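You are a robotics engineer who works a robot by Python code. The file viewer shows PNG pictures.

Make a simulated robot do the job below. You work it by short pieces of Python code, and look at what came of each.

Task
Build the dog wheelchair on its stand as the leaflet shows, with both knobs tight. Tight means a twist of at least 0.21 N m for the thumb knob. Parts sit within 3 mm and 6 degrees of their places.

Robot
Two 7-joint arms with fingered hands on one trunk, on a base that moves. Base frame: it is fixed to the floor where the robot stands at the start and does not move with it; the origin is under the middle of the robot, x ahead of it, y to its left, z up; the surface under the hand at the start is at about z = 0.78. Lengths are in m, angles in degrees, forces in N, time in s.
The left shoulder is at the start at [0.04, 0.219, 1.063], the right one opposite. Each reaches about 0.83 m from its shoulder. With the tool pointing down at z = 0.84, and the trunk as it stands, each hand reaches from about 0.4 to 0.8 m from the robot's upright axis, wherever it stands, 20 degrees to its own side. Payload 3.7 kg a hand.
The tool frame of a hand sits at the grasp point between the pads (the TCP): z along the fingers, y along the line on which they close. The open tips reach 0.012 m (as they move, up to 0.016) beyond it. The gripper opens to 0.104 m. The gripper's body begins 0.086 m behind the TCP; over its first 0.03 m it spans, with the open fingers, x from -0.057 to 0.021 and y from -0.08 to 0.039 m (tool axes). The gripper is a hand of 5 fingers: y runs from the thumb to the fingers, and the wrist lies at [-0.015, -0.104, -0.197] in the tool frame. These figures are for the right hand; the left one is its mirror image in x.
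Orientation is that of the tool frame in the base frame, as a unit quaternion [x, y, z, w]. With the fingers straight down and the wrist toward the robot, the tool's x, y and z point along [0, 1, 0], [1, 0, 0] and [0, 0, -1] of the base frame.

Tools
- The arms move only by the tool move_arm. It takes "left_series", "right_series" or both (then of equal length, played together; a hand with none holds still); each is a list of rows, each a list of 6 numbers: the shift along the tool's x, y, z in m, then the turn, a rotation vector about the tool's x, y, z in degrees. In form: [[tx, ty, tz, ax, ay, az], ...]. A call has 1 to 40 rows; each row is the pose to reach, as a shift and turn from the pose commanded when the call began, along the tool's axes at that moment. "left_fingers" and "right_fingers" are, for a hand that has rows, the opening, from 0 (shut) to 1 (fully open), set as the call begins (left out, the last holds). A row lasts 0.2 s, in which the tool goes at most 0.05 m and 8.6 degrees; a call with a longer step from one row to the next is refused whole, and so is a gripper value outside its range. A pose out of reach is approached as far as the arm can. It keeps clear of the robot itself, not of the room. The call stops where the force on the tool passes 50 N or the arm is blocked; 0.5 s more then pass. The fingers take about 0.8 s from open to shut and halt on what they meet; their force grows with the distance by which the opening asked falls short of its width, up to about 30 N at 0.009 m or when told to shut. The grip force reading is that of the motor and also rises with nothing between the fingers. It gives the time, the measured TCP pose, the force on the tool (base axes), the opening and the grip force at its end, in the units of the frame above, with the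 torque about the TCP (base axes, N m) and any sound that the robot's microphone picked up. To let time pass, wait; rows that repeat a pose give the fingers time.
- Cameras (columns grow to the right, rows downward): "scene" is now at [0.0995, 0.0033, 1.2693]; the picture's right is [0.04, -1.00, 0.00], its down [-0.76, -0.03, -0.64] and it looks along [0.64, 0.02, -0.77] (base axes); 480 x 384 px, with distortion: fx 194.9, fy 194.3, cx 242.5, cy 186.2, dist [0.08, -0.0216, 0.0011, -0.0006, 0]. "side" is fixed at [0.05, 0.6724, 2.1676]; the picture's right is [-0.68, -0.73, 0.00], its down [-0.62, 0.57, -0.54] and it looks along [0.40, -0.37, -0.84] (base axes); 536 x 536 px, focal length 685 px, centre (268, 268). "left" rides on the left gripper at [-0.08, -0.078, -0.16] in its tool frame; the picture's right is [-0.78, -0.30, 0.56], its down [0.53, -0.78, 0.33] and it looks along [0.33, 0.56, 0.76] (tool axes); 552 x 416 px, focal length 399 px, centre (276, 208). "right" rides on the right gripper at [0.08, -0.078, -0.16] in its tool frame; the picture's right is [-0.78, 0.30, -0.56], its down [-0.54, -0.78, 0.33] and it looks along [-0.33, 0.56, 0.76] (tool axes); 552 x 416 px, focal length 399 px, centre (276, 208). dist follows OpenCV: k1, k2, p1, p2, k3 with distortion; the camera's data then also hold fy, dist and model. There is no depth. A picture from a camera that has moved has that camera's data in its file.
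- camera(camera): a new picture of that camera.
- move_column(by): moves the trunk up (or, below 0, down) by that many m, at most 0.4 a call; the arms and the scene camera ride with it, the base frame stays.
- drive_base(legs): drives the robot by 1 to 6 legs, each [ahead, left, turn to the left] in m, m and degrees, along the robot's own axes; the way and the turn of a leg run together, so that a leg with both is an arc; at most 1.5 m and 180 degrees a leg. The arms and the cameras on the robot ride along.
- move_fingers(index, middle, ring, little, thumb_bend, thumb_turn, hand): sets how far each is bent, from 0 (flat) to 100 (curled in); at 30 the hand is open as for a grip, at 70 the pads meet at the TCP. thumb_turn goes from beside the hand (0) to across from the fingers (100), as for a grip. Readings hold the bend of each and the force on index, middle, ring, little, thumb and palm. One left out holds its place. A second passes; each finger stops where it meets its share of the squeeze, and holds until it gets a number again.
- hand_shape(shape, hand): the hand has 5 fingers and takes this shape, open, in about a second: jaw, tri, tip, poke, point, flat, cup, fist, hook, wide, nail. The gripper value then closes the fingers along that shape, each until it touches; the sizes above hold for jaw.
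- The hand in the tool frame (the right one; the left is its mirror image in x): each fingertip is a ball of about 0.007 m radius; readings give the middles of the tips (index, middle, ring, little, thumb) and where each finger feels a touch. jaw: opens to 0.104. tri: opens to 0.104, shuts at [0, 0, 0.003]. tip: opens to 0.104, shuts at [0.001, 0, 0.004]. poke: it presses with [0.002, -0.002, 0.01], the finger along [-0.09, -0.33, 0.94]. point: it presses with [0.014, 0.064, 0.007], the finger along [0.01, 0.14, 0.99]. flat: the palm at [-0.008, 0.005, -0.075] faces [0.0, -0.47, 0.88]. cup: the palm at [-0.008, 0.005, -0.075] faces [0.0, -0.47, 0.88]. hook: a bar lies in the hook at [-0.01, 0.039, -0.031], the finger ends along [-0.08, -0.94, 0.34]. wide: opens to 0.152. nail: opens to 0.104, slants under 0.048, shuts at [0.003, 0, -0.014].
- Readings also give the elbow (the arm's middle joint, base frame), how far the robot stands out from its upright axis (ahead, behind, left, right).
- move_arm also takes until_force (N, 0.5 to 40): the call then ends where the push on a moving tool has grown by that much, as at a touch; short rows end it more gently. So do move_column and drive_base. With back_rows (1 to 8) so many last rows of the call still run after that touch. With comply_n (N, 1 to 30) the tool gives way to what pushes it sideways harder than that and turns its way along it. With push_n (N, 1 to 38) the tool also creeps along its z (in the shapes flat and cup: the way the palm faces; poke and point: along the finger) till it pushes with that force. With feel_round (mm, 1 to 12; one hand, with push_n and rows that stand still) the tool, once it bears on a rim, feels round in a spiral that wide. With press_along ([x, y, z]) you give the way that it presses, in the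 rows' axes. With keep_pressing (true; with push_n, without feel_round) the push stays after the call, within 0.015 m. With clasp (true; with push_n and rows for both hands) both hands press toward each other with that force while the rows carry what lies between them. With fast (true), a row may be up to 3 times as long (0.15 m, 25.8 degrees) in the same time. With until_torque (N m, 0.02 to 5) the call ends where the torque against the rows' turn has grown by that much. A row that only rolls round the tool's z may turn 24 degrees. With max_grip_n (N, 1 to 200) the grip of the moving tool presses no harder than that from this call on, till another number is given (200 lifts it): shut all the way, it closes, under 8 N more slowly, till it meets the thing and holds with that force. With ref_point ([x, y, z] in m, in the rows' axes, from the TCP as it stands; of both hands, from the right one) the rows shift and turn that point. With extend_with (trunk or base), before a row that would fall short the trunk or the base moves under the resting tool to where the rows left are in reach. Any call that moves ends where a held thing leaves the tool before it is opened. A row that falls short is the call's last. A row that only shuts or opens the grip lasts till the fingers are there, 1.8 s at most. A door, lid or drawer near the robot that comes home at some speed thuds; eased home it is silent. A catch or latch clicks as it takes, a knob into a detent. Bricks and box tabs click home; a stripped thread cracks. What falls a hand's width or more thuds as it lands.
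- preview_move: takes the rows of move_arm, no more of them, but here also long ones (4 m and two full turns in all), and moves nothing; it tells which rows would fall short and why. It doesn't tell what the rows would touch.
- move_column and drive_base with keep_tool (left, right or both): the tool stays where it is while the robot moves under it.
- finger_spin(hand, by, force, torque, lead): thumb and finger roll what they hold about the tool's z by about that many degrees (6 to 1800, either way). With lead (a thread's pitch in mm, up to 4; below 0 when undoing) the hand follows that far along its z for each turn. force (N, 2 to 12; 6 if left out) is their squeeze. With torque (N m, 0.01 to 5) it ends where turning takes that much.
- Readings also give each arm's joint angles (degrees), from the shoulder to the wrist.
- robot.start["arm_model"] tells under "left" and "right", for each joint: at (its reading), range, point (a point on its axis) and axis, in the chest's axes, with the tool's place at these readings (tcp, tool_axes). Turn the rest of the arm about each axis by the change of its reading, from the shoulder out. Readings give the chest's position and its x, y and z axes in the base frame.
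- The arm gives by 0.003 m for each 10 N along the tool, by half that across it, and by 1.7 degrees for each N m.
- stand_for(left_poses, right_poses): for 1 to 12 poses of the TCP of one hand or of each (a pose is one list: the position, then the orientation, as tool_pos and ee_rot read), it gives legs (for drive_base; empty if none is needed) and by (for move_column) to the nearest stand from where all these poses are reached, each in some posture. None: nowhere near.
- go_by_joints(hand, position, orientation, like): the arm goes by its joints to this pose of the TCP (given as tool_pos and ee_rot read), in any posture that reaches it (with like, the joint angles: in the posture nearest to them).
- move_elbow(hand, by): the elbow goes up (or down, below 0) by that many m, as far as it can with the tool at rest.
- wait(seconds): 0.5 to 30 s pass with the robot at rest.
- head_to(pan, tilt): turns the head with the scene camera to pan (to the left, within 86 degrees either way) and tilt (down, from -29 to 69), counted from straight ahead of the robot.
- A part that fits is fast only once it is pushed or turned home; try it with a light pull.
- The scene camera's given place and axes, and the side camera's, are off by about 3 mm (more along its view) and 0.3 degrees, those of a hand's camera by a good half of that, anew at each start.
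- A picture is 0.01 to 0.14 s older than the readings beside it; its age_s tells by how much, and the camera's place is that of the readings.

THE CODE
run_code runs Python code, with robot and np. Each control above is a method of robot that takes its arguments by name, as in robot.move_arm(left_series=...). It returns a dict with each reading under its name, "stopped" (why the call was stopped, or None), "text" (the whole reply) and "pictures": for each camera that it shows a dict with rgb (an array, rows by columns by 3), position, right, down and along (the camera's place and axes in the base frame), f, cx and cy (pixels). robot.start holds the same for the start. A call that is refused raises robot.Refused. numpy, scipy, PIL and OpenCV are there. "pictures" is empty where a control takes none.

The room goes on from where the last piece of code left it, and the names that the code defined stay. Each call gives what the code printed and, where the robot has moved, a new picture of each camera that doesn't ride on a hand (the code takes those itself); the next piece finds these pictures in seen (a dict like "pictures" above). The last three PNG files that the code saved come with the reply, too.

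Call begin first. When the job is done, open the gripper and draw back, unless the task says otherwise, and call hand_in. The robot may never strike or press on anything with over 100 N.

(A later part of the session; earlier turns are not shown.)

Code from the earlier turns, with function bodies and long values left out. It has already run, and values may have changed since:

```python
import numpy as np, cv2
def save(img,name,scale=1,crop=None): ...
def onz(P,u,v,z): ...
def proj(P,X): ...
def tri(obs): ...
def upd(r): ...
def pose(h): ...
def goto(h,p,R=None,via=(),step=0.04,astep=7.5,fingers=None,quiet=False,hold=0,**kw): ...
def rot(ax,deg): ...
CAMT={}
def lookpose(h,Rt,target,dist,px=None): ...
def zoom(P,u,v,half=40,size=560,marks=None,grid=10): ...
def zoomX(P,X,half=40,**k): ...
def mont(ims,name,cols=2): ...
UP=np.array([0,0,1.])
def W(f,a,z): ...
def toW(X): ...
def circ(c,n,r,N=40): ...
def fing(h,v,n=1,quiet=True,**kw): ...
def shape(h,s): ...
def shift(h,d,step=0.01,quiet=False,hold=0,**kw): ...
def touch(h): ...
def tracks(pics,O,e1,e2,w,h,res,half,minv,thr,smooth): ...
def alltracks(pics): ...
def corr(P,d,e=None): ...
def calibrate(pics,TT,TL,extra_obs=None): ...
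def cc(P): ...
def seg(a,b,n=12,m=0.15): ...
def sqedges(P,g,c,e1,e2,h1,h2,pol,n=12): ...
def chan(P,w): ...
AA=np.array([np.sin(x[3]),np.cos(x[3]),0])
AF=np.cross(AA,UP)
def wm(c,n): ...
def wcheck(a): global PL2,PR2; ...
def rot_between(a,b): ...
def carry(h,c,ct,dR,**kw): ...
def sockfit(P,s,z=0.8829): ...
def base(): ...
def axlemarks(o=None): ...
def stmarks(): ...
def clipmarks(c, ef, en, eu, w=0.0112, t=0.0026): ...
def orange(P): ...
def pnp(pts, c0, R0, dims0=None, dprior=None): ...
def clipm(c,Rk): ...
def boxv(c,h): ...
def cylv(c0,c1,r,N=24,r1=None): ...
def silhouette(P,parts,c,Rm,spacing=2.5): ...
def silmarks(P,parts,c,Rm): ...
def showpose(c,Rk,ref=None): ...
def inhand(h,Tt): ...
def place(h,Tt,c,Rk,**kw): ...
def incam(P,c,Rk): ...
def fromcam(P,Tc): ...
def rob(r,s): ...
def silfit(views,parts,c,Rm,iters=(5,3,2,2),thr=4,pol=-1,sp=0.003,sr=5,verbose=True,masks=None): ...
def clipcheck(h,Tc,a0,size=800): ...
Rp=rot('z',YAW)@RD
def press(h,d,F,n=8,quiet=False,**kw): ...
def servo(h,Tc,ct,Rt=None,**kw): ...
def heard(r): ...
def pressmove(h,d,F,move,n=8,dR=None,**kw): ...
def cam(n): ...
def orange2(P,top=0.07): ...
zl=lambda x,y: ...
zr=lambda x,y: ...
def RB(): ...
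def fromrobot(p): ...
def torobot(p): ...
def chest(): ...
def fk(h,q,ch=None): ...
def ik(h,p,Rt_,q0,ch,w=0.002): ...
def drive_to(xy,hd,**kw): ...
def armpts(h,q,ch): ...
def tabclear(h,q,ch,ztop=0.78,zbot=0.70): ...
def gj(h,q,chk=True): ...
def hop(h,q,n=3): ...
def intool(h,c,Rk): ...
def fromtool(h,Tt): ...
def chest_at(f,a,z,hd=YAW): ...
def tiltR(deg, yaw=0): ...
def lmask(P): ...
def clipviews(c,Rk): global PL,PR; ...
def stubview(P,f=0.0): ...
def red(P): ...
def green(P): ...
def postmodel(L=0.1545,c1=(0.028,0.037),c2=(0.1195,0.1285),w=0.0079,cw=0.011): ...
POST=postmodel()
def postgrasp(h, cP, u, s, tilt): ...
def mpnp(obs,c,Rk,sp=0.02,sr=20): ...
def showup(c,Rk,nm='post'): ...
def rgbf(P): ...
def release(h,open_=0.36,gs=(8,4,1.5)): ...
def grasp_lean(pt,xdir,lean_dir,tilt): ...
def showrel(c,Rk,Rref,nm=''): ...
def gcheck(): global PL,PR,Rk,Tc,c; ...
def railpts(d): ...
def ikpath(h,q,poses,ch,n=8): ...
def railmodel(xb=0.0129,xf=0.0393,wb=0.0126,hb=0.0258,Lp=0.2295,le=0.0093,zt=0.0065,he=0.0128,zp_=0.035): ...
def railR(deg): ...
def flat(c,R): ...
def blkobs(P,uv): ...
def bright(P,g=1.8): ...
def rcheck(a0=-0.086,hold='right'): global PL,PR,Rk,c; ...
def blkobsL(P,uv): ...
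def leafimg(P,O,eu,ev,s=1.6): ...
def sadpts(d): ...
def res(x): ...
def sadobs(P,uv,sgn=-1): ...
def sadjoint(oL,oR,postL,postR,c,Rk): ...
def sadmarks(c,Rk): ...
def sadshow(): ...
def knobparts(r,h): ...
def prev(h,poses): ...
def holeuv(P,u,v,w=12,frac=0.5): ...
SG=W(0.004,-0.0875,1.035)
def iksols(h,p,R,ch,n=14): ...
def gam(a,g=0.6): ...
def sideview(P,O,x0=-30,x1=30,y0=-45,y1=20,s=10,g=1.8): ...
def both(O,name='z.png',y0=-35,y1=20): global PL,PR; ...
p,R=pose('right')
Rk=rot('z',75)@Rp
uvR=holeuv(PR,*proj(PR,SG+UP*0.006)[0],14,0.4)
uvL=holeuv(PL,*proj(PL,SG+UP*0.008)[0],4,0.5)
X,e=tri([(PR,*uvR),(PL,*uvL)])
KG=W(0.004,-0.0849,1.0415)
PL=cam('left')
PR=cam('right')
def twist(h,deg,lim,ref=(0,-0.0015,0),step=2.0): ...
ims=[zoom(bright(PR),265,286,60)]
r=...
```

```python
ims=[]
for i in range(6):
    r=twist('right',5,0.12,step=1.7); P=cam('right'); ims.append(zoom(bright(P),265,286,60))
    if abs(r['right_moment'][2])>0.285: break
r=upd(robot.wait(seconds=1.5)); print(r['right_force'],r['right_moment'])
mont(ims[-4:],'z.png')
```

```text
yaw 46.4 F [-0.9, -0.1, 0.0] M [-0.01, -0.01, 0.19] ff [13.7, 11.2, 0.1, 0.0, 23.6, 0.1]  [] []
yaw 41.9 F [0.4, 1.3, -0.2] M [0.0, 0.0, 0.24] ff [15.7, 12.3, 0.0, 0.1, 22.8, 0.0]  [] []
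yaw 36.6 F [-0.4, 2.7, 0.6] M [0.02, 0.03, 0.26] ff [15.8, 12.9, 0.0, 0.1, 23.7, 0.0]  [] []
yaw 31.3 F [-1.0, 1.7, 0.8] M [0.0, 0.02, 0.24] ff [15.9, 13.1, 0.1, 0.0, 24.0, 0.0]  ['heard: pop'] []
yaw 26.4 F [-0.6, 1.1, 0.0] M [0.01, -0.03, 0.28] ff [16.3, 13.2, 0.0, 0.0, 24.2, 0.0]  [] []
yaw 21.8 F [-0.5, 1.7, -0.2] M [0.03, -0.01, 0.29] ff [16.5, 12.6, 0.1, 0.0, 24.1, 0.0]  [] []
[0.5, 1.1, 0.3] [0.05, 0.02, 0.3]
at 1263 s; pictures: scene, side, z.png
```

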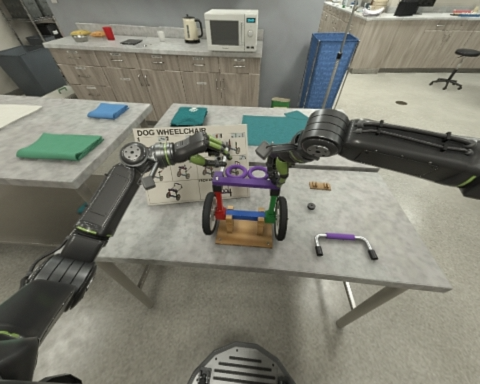

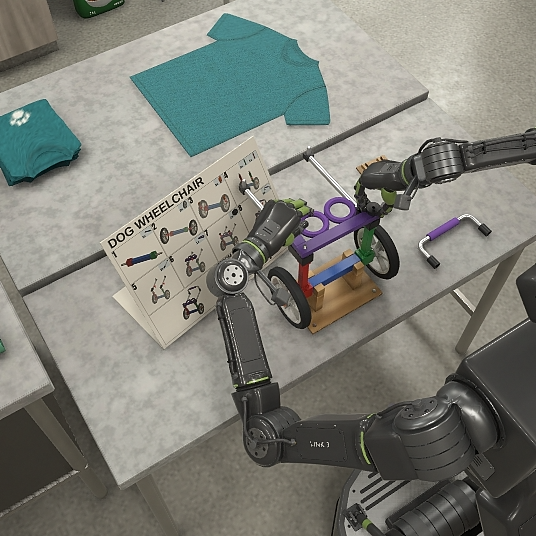

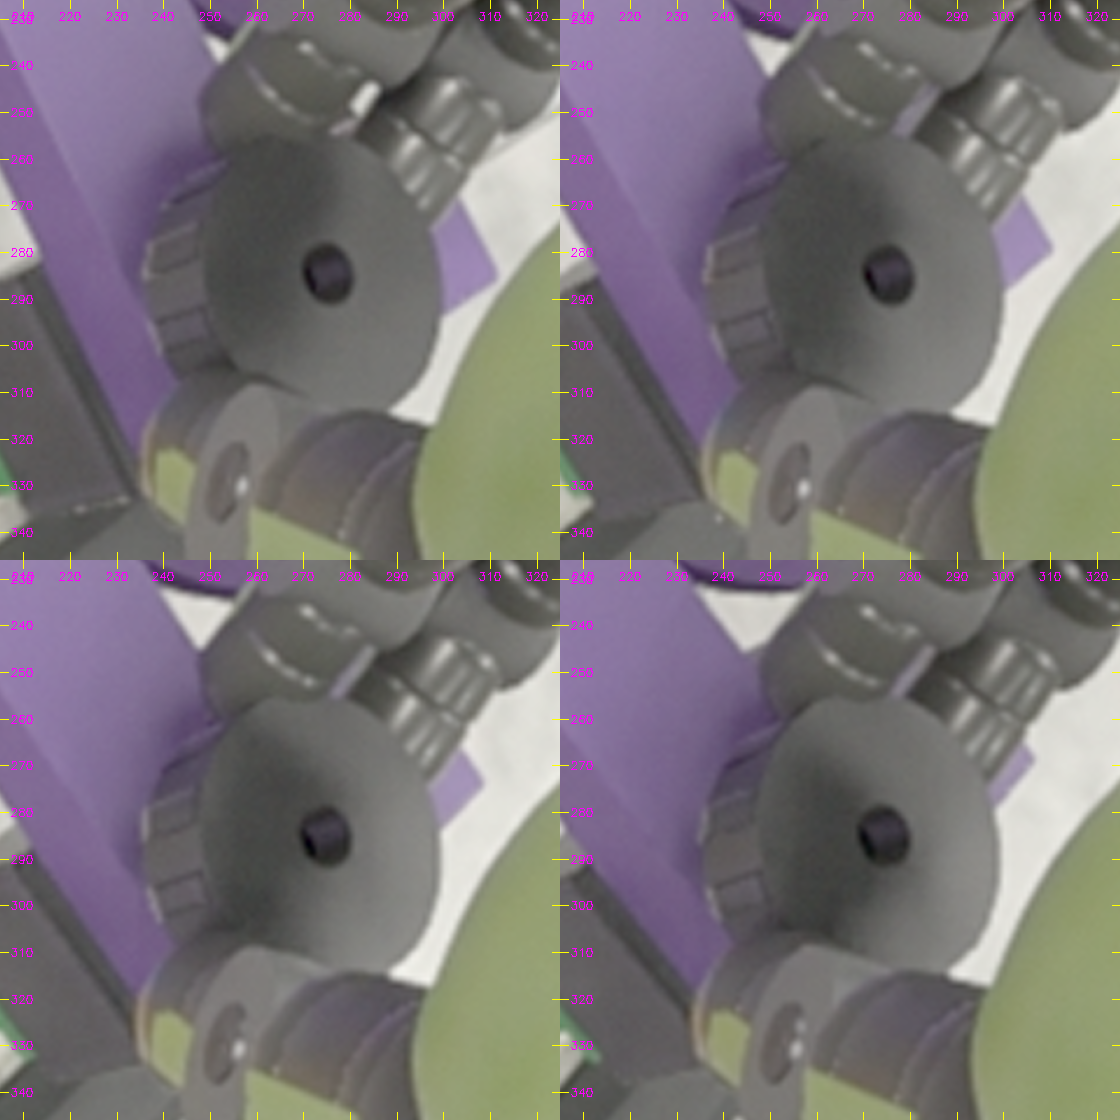

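```python
P0=cam('right'); L0=cam('left')
r=twist('right',-5,0.35,step=1.7)
r=release('right',0.45); fing('right',0.45,n=1,max_grip_n=200)
r=shift('right',UP*0.025,step=0.008)
PL=cam('left'); PR=cam('right'); S=cam('scene'); D=cam('side')
mont([L0['rgb'],P0['rgb'],PL['rgb'],PR['rgb']],'r.png')
save(D,'d.png',scale=5,crop=(250,160,420,345)); save(S,'s.png',scale=7,crop=(190,140,310,260))
```

```text
yaw 26.1 F [0.4, 1.3, -0.3] M [0.0, 0.01, 0.19] ff [17.5, 14.6, 0.0, 0.0, 23.9, 0.0]  [] []
8 [-0.5, 1.3, -0.9] [7.2, 6.4, 0.0, 0.0, 10.3, 0.1] []
4 [-0.1, 0.6, 1.0] [3.5, 4.1, 0.0, 0.0, 5.3, 0.0] []
1.5 [0.1, -0.1, 1.7] [1.7, 2.5, 0.0, 0.0, 2.8, 0.0] []
open [-0.2, 0.8, 0.7] [0.1, 0.0, 0.1, 0.0, 0.0, 0.0] []
right pos [ 0.5398 -0.0841  1.0655] q [0.604, 0.797, 0.003, 0.0] F [-0.7, 0.7, 0.4] M [0.03, -0.01, 0.02] gap 0.047 grip 0.0 ff [0.1, 0.1, 0.0, 0.0, 0.1, 0.0] J [96.2, 34.7, -86.3, 105.5, 69.6, -69.5, 48.9]
>> right joints allow a turn about the tool's z of: [160.0, -130.0]
at 1270 s; pictures: scene, side, r.png, d.png, s.png
```

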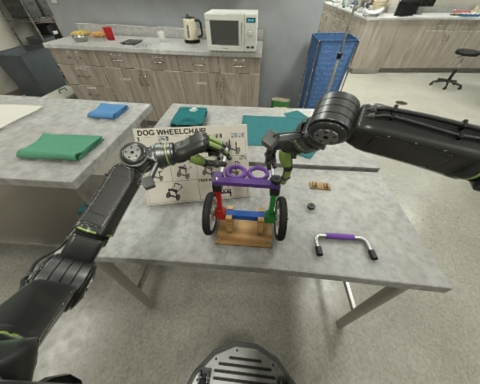

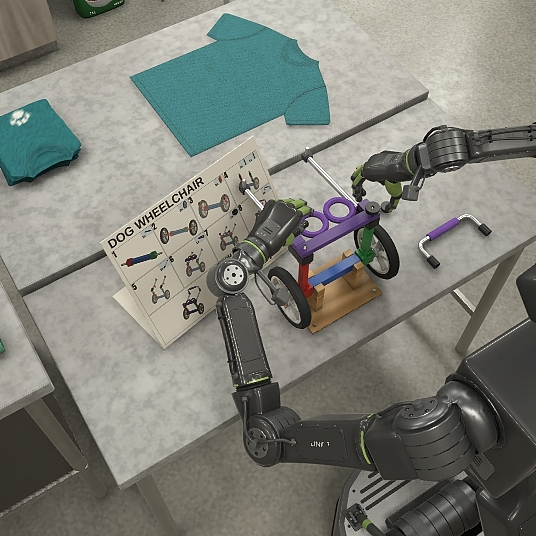

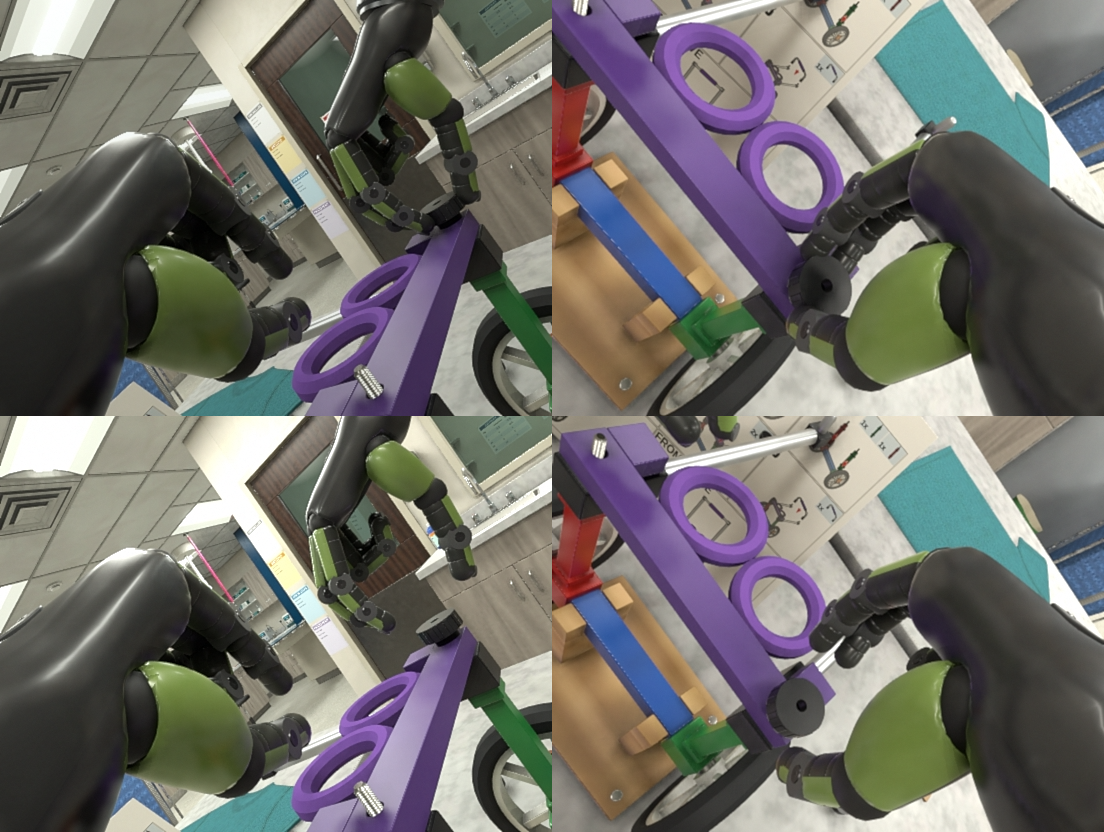

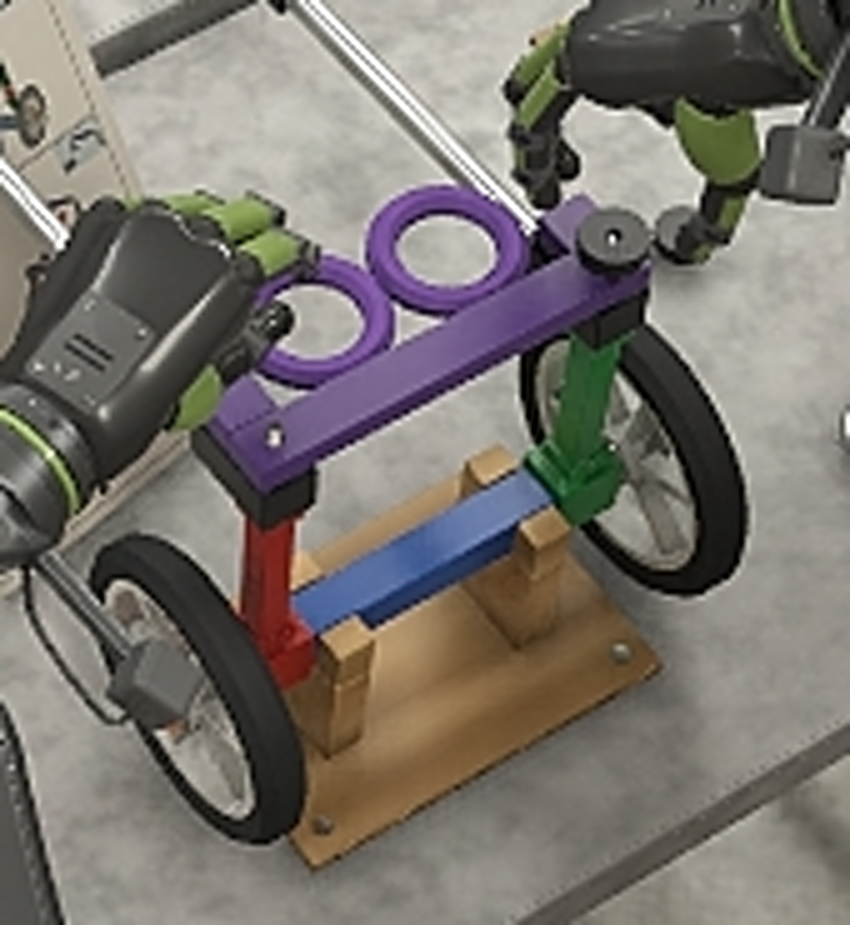

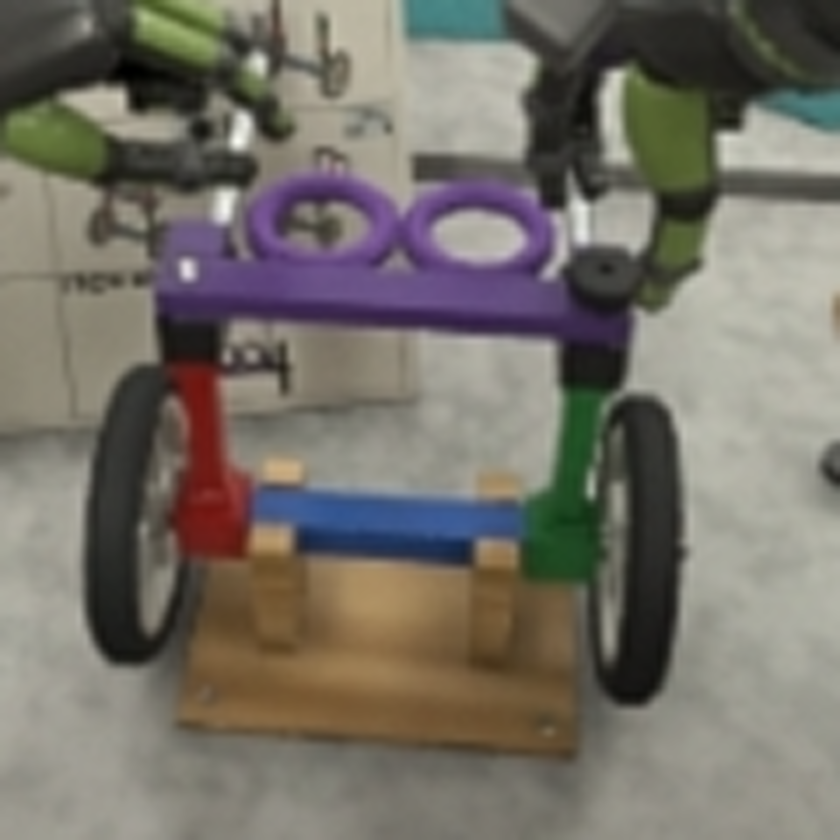

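```python
print(POST if not isinstance(POST,list) else [ (v.min(0),v.max(0)) for v in POST])
r=goto('right',W(0.0,-0.14,1.09),rot('z',45)@Rp,step=0.02,quiet=True)
Rr=tiltR(30,60); pr=lookpose('right',Rr,W(0,-0.125,0.875),0.27,(130,150)); print(toW(pr),toW(pr+Rr@CAMT['right'][0]))
Rl=tiltR(35,-10); pl=lookpose('left',Rl,W(0,0.0,0.89),0.30,(410,200)); print(toW(pl),toW(pl+Rl@CAMT['left'][0]),toW(pl+Rl@[0.015,-0.104,-0.197]))
```

```text
[(array([-0.0079, -0.0079,  0.    ]), array([0.0079, 0.0079, 0.1545])), (array([-0.011, -0.011,  0.028]), array([0.011, 0.011, 0.037])), (array([-0.011 , -0.011 ,  0.1195]), array([0.011 , 0.011 , 0.1285]))]
[ 0.0295 -0.2455  0.9049] [-0.1129 -0.3336  1.0039]
[-0.0957  0.0793  0.9461] [-0.2625  0.028   1.0326] [-0.2882  0.1285  1.0478]
at 1271 s; pictures: scene, side
```

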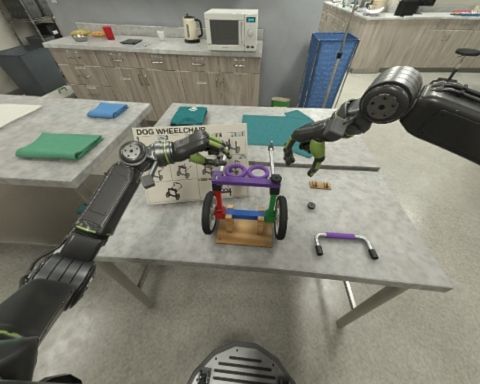

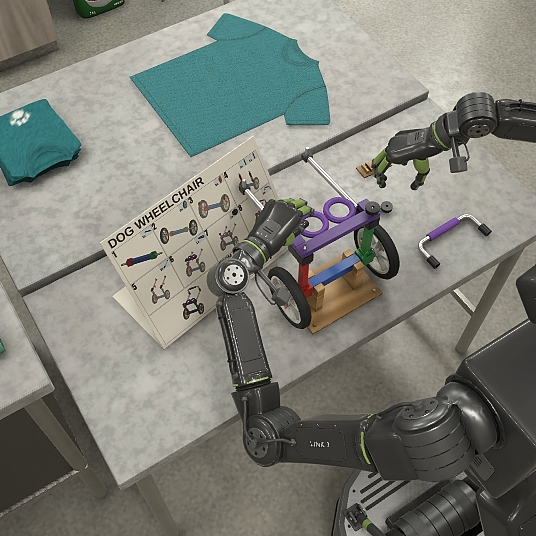

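```python
Rl=tiltR(30,-60); pl=W(0.0,0.25,0.93)
print(prev('right',[(W(0.0,-0.25,1.05),Rr),(W(0.02,-0.25,0.92),Rr)])[:120]); print(prev('left',[(W(0.0,0.22,1.10),Rl),(pl,Rl)])[:220])
r=goto('right',W(0.02,-0.25,0.92),Rr,via=[(W(0.0,-0.25,1.05),Rr)],step=0.03)
r=goto('left',pl,Rl,via=[(W(0.02,0.15,1.10),tiltR(45,-65)),(W(0.0,0.25,1.05),Rl)],step=0.03)
PL=cam('left'); PR=cam('right'); mont([PL['rgb'],PR['rgb']],'r.png')
mont([zoomX(PL,W(0,0.125,0.875),70),zoomX(PR,W(0,-0.125,0.875),70)],'z.png')
```

```text
every row is in reach
right fingertips at the last pose, as now bent (base frame): [[0.541, -0.22, 0.933], [0.554, -0.23
every row is in reach
left fingertips at the last pose, as now bent (base frame): [[0.601, 0.234, 0.932], [0.597, 0.274, 0.968], [0.609, 0.287, 0.973], [0.619, 0.294, 0.979], [0.594, 0.255, 0.92]]
right pos [ 0.5292 -0.2464  0.92  ] q [0.335, 0.907, 0.242, 0.086] F [0.1, -0.2, -0.2] M [-0.02, 0.02, 0.0] gap 0.047 grip 0.2 ff [0.0, 0.0, 0.0, 0.0, 0.1, 0.0] J [50.6, 60.6, -64.1, 87.5, 136.3, -36.8, -74.7]
>> right joints allow a turn about the tool's z of: [20.0, -130.0]
left pos [0.5985 0.2471 0.9292] q [0.95, 0.166, 0.046, 0.259] F [-0.2, 0.1, -1.3] M [0.0, 0.03, 0.04] gap 0.0094 grip 0.0 ff [0.0, 0.0, 0.1, 0.0, 0.1, 0.0] J [21.3, 50.0, -12.2, 85.2, 110.6, -62.8, -66.6]
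>> left joints allow a turn about the tool's z of: [130.0, -40.0]
at 1277 s; pictures: scene, side, r.png, z.png
```

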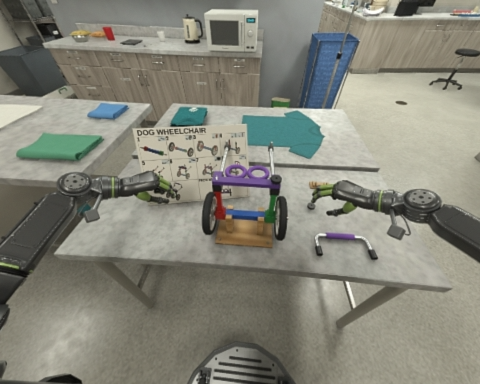

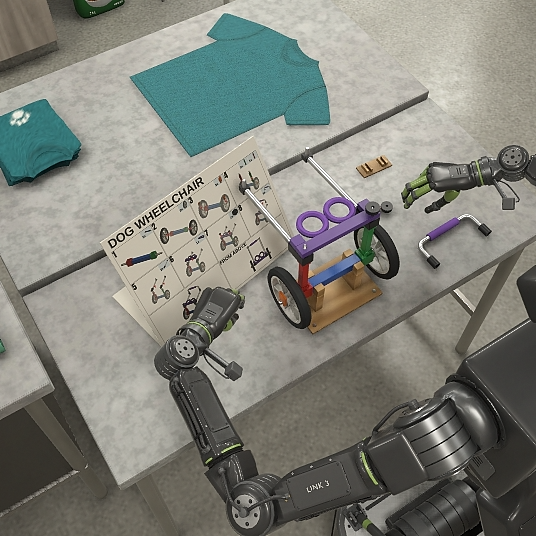

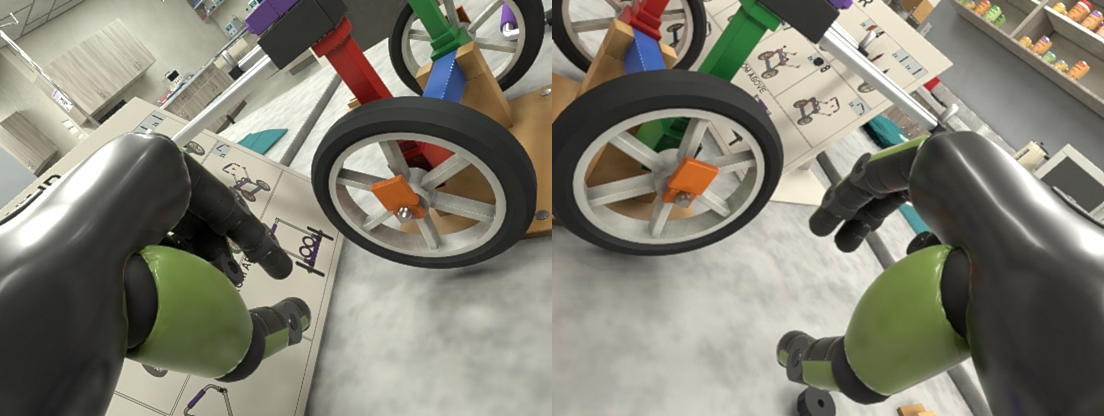

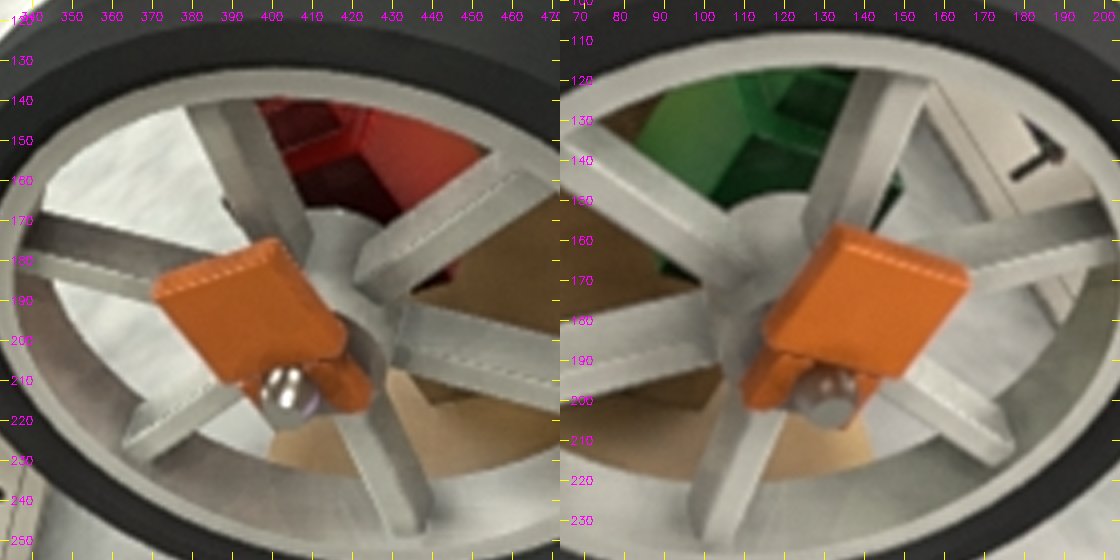

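```python
Rr=tiltR(35,38); pr=W(-0.10,-0.175,0.945); print(toW(pr+Rr@CAMT['right'][0]))
Rl=tiltR(35,-38); pl=W(-0.10,0.175,0.945)
print(prev('right',[(W(-0.08,-0.23,0.945),Rr),(pr,Rr)])[:200]); print(prev('left',[(W(-0.08,0.23,0.945),Rl),(pl,Rl)])[:220])
```

```text
[-0.2714 -0.2084  1.0307]
every row is in reach
right fingertips at the last pose, as now bent (base frame): [[0.443, -0.136, 0.96], [0.451, -0.151, 0.96], [0.402, -0.196, 0.987], [0.403, -0.208, 0.992], [0.402, -0.168, 0.925]
every row is in reach
left fingertips at the last pose, as now bent (base frame): [[0.492, 0.18, 0.948], [0.471, 0.218, 0.981], [0.478, 0.235, 0.985], [0.484, 0.246, 0.991], [0.479, 0.197, 0.935]]
at 1277 s; pictures: scene, side
```

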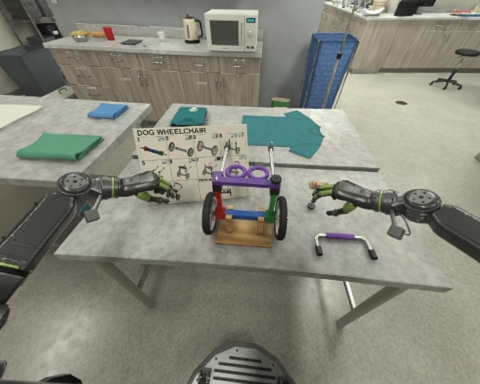

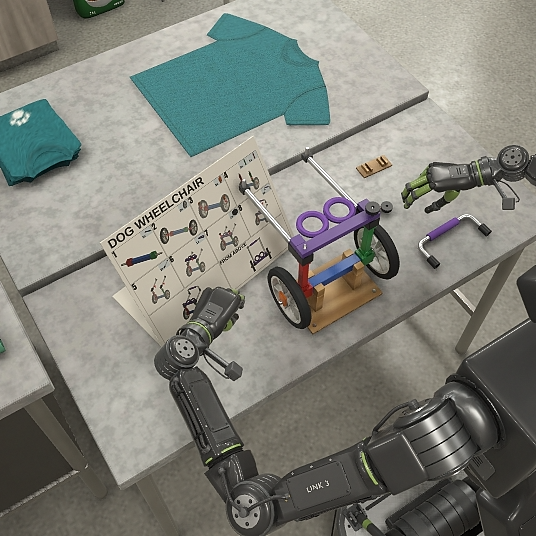

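```python
mont([zoomX(bright(PL,1.5),W(0,-0.085,0.885),40),zoomX(bright(PR,1.5),W(0,0.085,0.885),40),zoomX(bright(PL,1.5),W(0.004,0.085,0.99),55),zoomX(bright(PR,1.5),W(0.004,-0.085,0.99),55)],'z.png')
```

```text
at 1277 s; pictures: z.png
```

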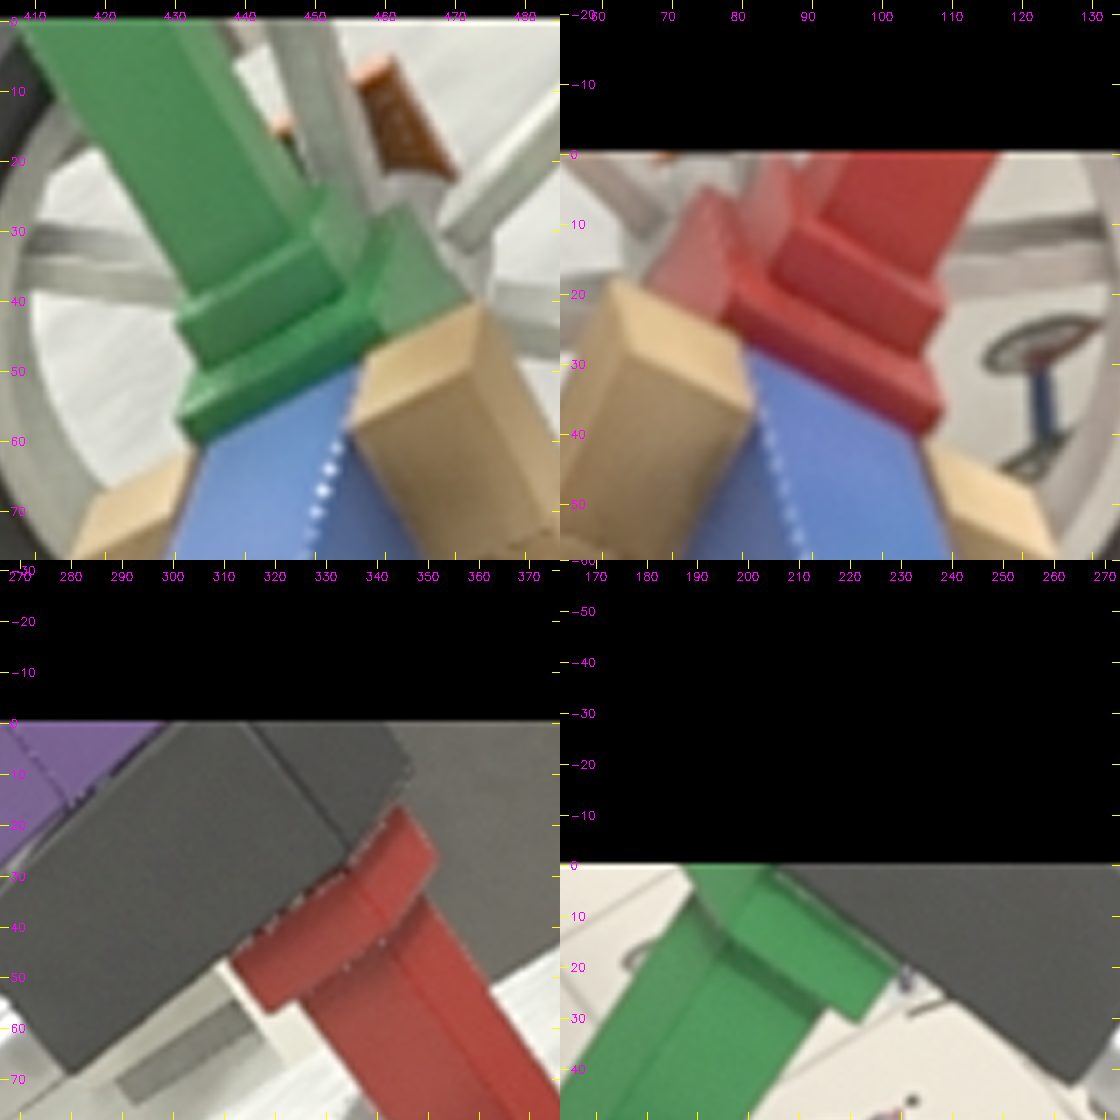

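```python
Rk=rot('z',45)@Rp
r=goto('right',W(0.004,-0.10,1.08),Rk,via=[(W(0.0,-0.25,1.05),tiltR(15,55))],step=0.03,fingers=0.0,max_grip_n=3); touch('right')
RL=tiltR(40,-62); 
r=goto('left',W(0.0,0.19,1.0),RL,step=0.03)
PR=cam('right'); PL=cam('left')
uvR=holeuv(PR,*proj(PR,KG)[0],14,0.4); print(toW(onz(PR,*uvR,1.0415)))
mont([PL['rgb'],PR['rgb']],'r.png')
```

```text
right pos [ 0.5382 -0.1001  1.0826] q [0.461, 0.887, 0.0, 0.004] F [-0.8, -1.1, -0.5] M [-0.01, 0.0, 0.0] gap 0.0001 grip 2.7 ff [0.0, 0.1, 0.1, 0.1, 0.0, 0.1] J [96.5, 39.2, -84.4, 101.4, 84.8, -63.0, 19.4]
>> right joints allow a turn about the tool's z of: [180.0, -110.0]
[] [[9.1, 2.4, 4.2], [-9.4, 5.3, 3.3], [-25.2, -6.2, -61.2], [-35.9, -6.5, -66.8], [-0.2, -4.7, 2.9]]
left pos [0.586  0.1842 0.9982] q [0.93, 0.145, 0.052, 0.334] F [-0.6, -0.2, -0.1] M [0.02, 0.0, -0.03] gap 0.0094 grip 0.1 ff [0.0, 0.0, 0.1, 0.0, 0.0, 0.0] J [22.7, 46.9, -10.8, 94.8, 111.7, -58.7, -59.2]
>> left joints allow a turn about the tool's z of: [140.0, -30.0]
[ 0.0046 -0.086   1.0415]
at 1282 s; pictures: scene, side, r.png
```

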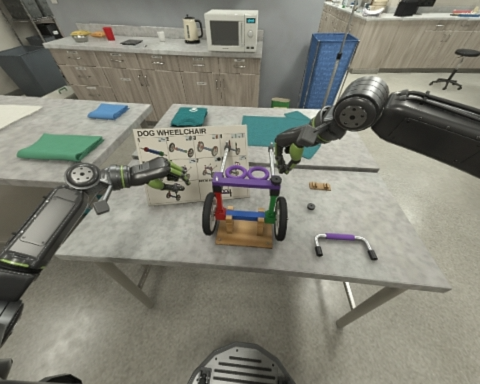

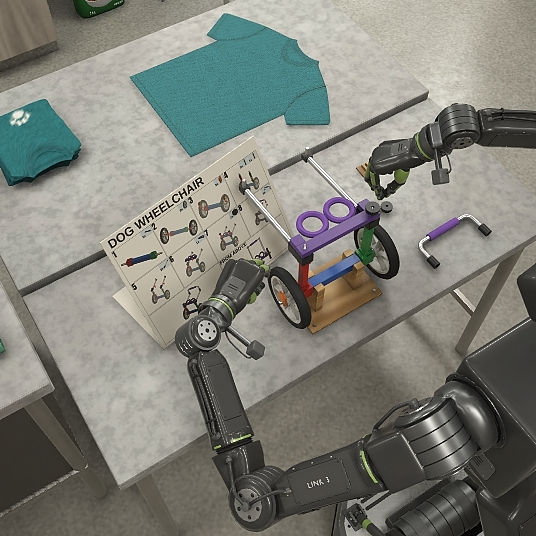

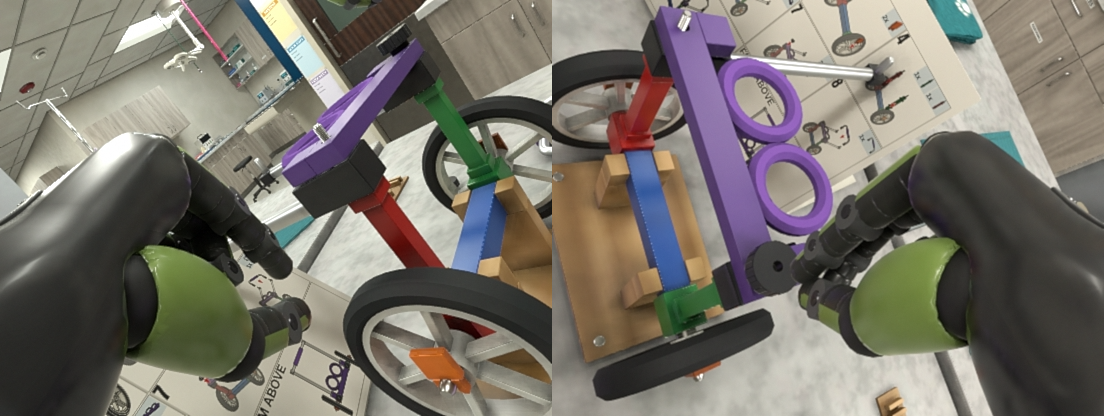

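```python
fing('right',0,n=1,max_grip_n=12)
r=goto('right',W(0.003,-0.083,1.062),Rk,step=0.01,quiet=True)
L0=cam('left')
r=shift('right',-UP*0.012,step=0.002,until_force=2); touch('right')
r=press('right',-UP,8,n=10)
L1=cam('left')
mont([zoomX(bright(L0,1.5),W(0,-0.085,0.885),30),zoomX(bright(L1,1.5),W(0,-0.085,0.885),30),zoomX(bright(L0,1.5),KG,40),zoomX(bright(L1,1.5),KG,40)],'z.png')
```

```text
right pos [ 0.5416 -0.0832  1.0555] q [0.462, 0.887, -0.001, -0.002] F [0.2, -0.1, 0.6] M [-0.03, -0.02, -0.01] gap 0.0001 grip 11.7 ff [0.1, 0.0, 0.0, 0.0, 0.1, 0.0] J [93.6, 36.7, -85.7, 100.7, 81.3, -61.0, 21.6]
STOPPED stopped in row 6 (right hand): the force on the tool changed by as much as was asked; the commanded pose now lies on the row's line, as far along as the tool got
>> right joints allow a turn about the tool's z of: [180.0, -110.0] | heard: snap | stopped in row 6 (right hand): the force on the tool changed by as much as was asked; the commanded pose now lies on the row's line, as far along as the tool got
[] [[9.0, 3.8, 4.4], [-9.5, 4.4, 3.1], [-26.3, -4.1, -65.5], [-37.1, -5.0, -71.9], [0.7, -2.4, 1.5]]
right pos [ 0.5418 -0.0828  1.0552] q [0.462, 0.887, 0.002, 0.0] F [-1.0, -1.1, 7.9] M [0.02, 0.0, 0.01] gap 0.0001 grip 12.4 ff [0.1, 0.0, 0.0, 0.1, 0.1, 0.0] J [93.3, 36.7, -85.6, 100.7, 80.9, -60.6, 21.6]
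>> right joints allow a turn about the tool's z of: [180.0, -110.0]
moved [ 0.0001  0.0004 -0.0003]
at 1288 s; pictures: scene, side, z.png
```

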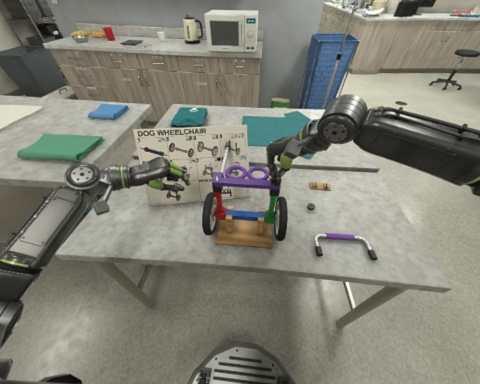

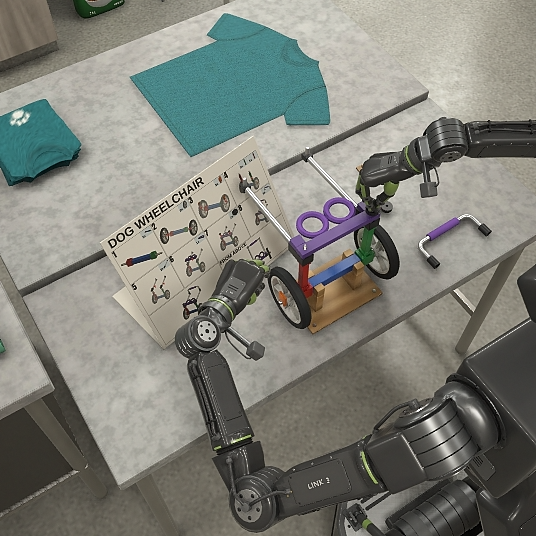

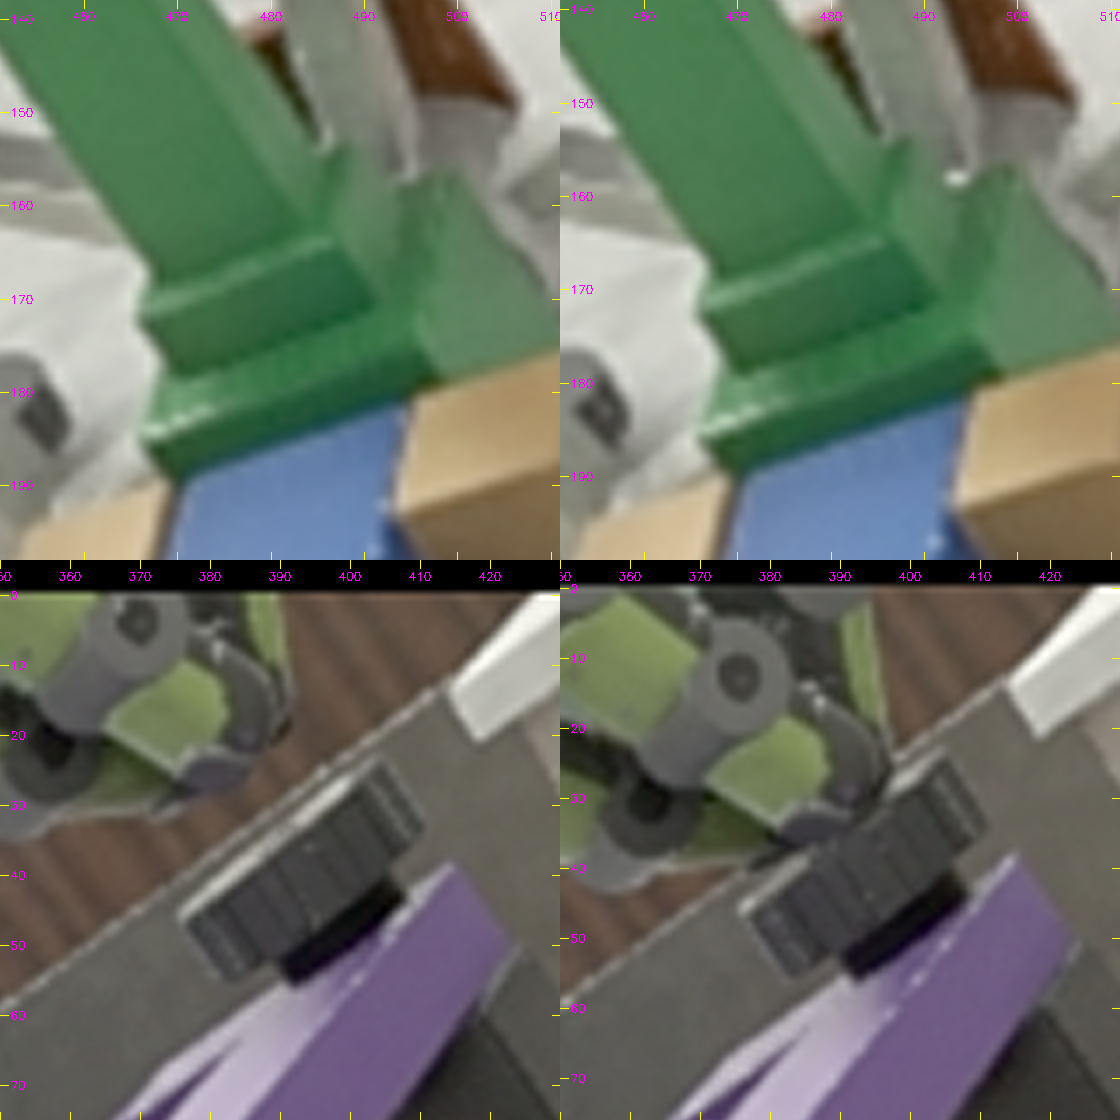

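```python
r=shift('right',UP*0.03,step=0.008,quiet=True); print(heard(r))
Rg=rot('z',55)@Rp
kb=W(0.1207,-0.2624,0.797)
print(prev('right',[(W(0.06,-0.26,1.06),Rg),(kb+UP*0.02,Rg),(kb-UP*0.002,Rg)])[:200])
r=goto('right',kb+UP*0.022,Rg,via=[(W(0.06,-0.26,1.06),Rg),(kb+UP*0.08,Rg)],step=0.03,fingers=0.45,max_grip_n=200)
PR=cam('right'); uv=holeuv(PR,*proj(PR,kb)[0],12,0.4); kb=onz(PR,*uv,0.798); print(uv,toW(kb),toW(pose('right')[0]))
mont([zoom(PR,255,280,90,marks=[circ(kb,UP,0.015)])],'z.png',1)
```

```text
[]
every row is in reach
right fingertips at the last pose, as now bent (base frame): [[0.621, -0.271, 0.79], [0.635, -0.284, 0.791], [0.641, -0.301, 0.86], [0.648, -0.31, 0.865], [0.623, -0.282, 0.792]]
right pos [ 0.6254 -0.281   0.8173] q [0.387, 0.922, 0.002, 0.0] F [0.4, 0.2, 0.4] M [-0.02, 0.02, 0.02] gap 0.0455 grip 0.1 ff [0.0, 0.1, 0.1, 0.0, 0.0, 0.1] J [66.1, 30.3, -76.5, 41.9, 107.8, -51.5, -58.9]
>> right joints allow a turn about the tool's z of: [20.0, -10.0]
(np.float64(250.71764705882353), np.float64(281.1058823529412)) [ 0.1225 -0.2603  0.798 ] [ 0.1209 -0.2639  0.8173]
at 1294 s; pictures: scene, side, z.png
```

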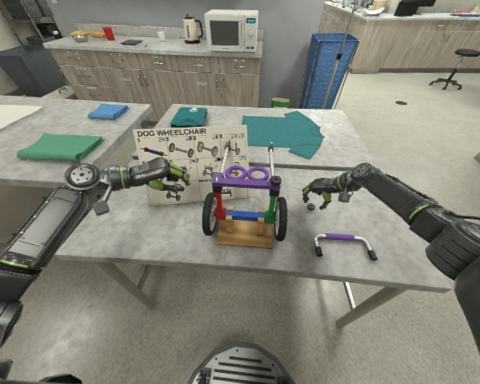

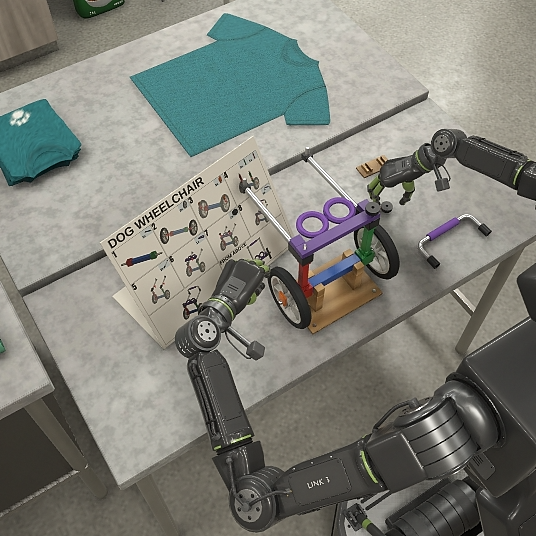

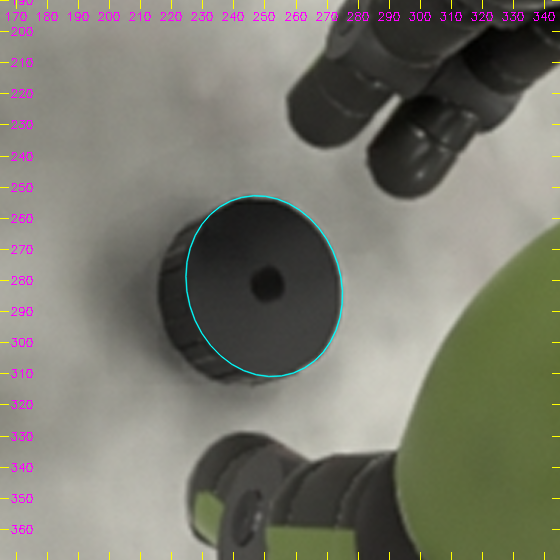

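```python
g=kb.copy(); g[2]=0.7965; g+=Rg[:,1]*0.001
r=goto('right',g,Rg,step=0.005,until_force=3,hold=1); print(toW(pose('right')[0]))
Ka=cam('right'); print(holeuv(Ka,272,283,12,0.4))
r=fing('right',0,n=2,max_grip_n=10,quiet=False); touch('right')
Kb=cam('right')
r=shift('right',UP*0.03,step=0.008); touch('right')
Kc=cam('right')
mont([zoom(bright(Ka),265,285,70),zoom(bright(Kb),265,285,70),zoom(bright(Kc),265,285,70)],'z.png',3)
```

```text
right pos [ 0.6286 -0.2762  0.7967] q [0.384, 0.923, -0.002, 0.0] F [0.0, 0.7, -0.5] M [-0.02, 0.0, 0.02] gap 0.0455 grip 0.1 ff [0.1, 0.0, 0.0, 0.0, 0.0, 0.1] J [64.9, 26.7, -75.4, 36.0, 108.1, -51.5, -62.9]
>> right joints allow a turn about the tool's z of: [20.0, -10.0]
[ 0.1232 -0.2587  0.7967]
(np.float64(269.0289855072464), np.float64(285.1159420289855))
right pos [ 0.6285 -0.2762  0.7968] q [0.384, 0.923, -0.002, 0.0] F [-1.1, 0.0, -0.4] M [-0.01, 0.0, -0.04] gap 0.0232 grip 10.1 ff [4.3, 4.3, 0.0, 0.0, 8.4, 0.0] J [64.9, 26.7, -75.4, 36.1, 108.1, -51.5, -62.8]
>> right joints allow a turn about the tool's z of: [20.0, -10.0]
['right_touch: [[0.0068, 0.0134, 0.0039], [-0.0061, 0.0146, 0.0045], -, -, [-0.001, -0.0129, 0.0029]]'] [[9.0, 18.0, 4.6], [-9.3, 19.6, 4.2], [-24.4, -6.6, -62.4], [-36.5, -7.7, -66.7], [0.4, -19.6, 3.0]]
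right pos [ 0.6286 -0.2774  0.8263] q [0.384, 0.923, -0.003, 0.0] F [1.0, 0.5, -0.7] M [0.03, 0.0, 0.01] gap 0.0236 grip 9.6 ff [4.8, 4.2, 0.0, 0.0, 8.8, 0.0] J [67.0, 30.2, -76.0, 43.1, 105.9, -52.5, -57.1]
>> right joints allow a turn about the tool's z of: [20.0, -10.0]
['right_touch: [[0.0068, 0.0148, 0.004], [-0.0058, 0.015, 0.0031], -, -, [-0.0003, -0.0134, 0.0025]]'] [[9.0, 18.0, 4.6], [-9.3, 19.6, 4.2], [-26.2, -5.3, -65.8], [-37.1, -4.6, -70.2], [0.4, -19.6, 3.0]]
at 1298 s; pictures: scene, side, z.png
```

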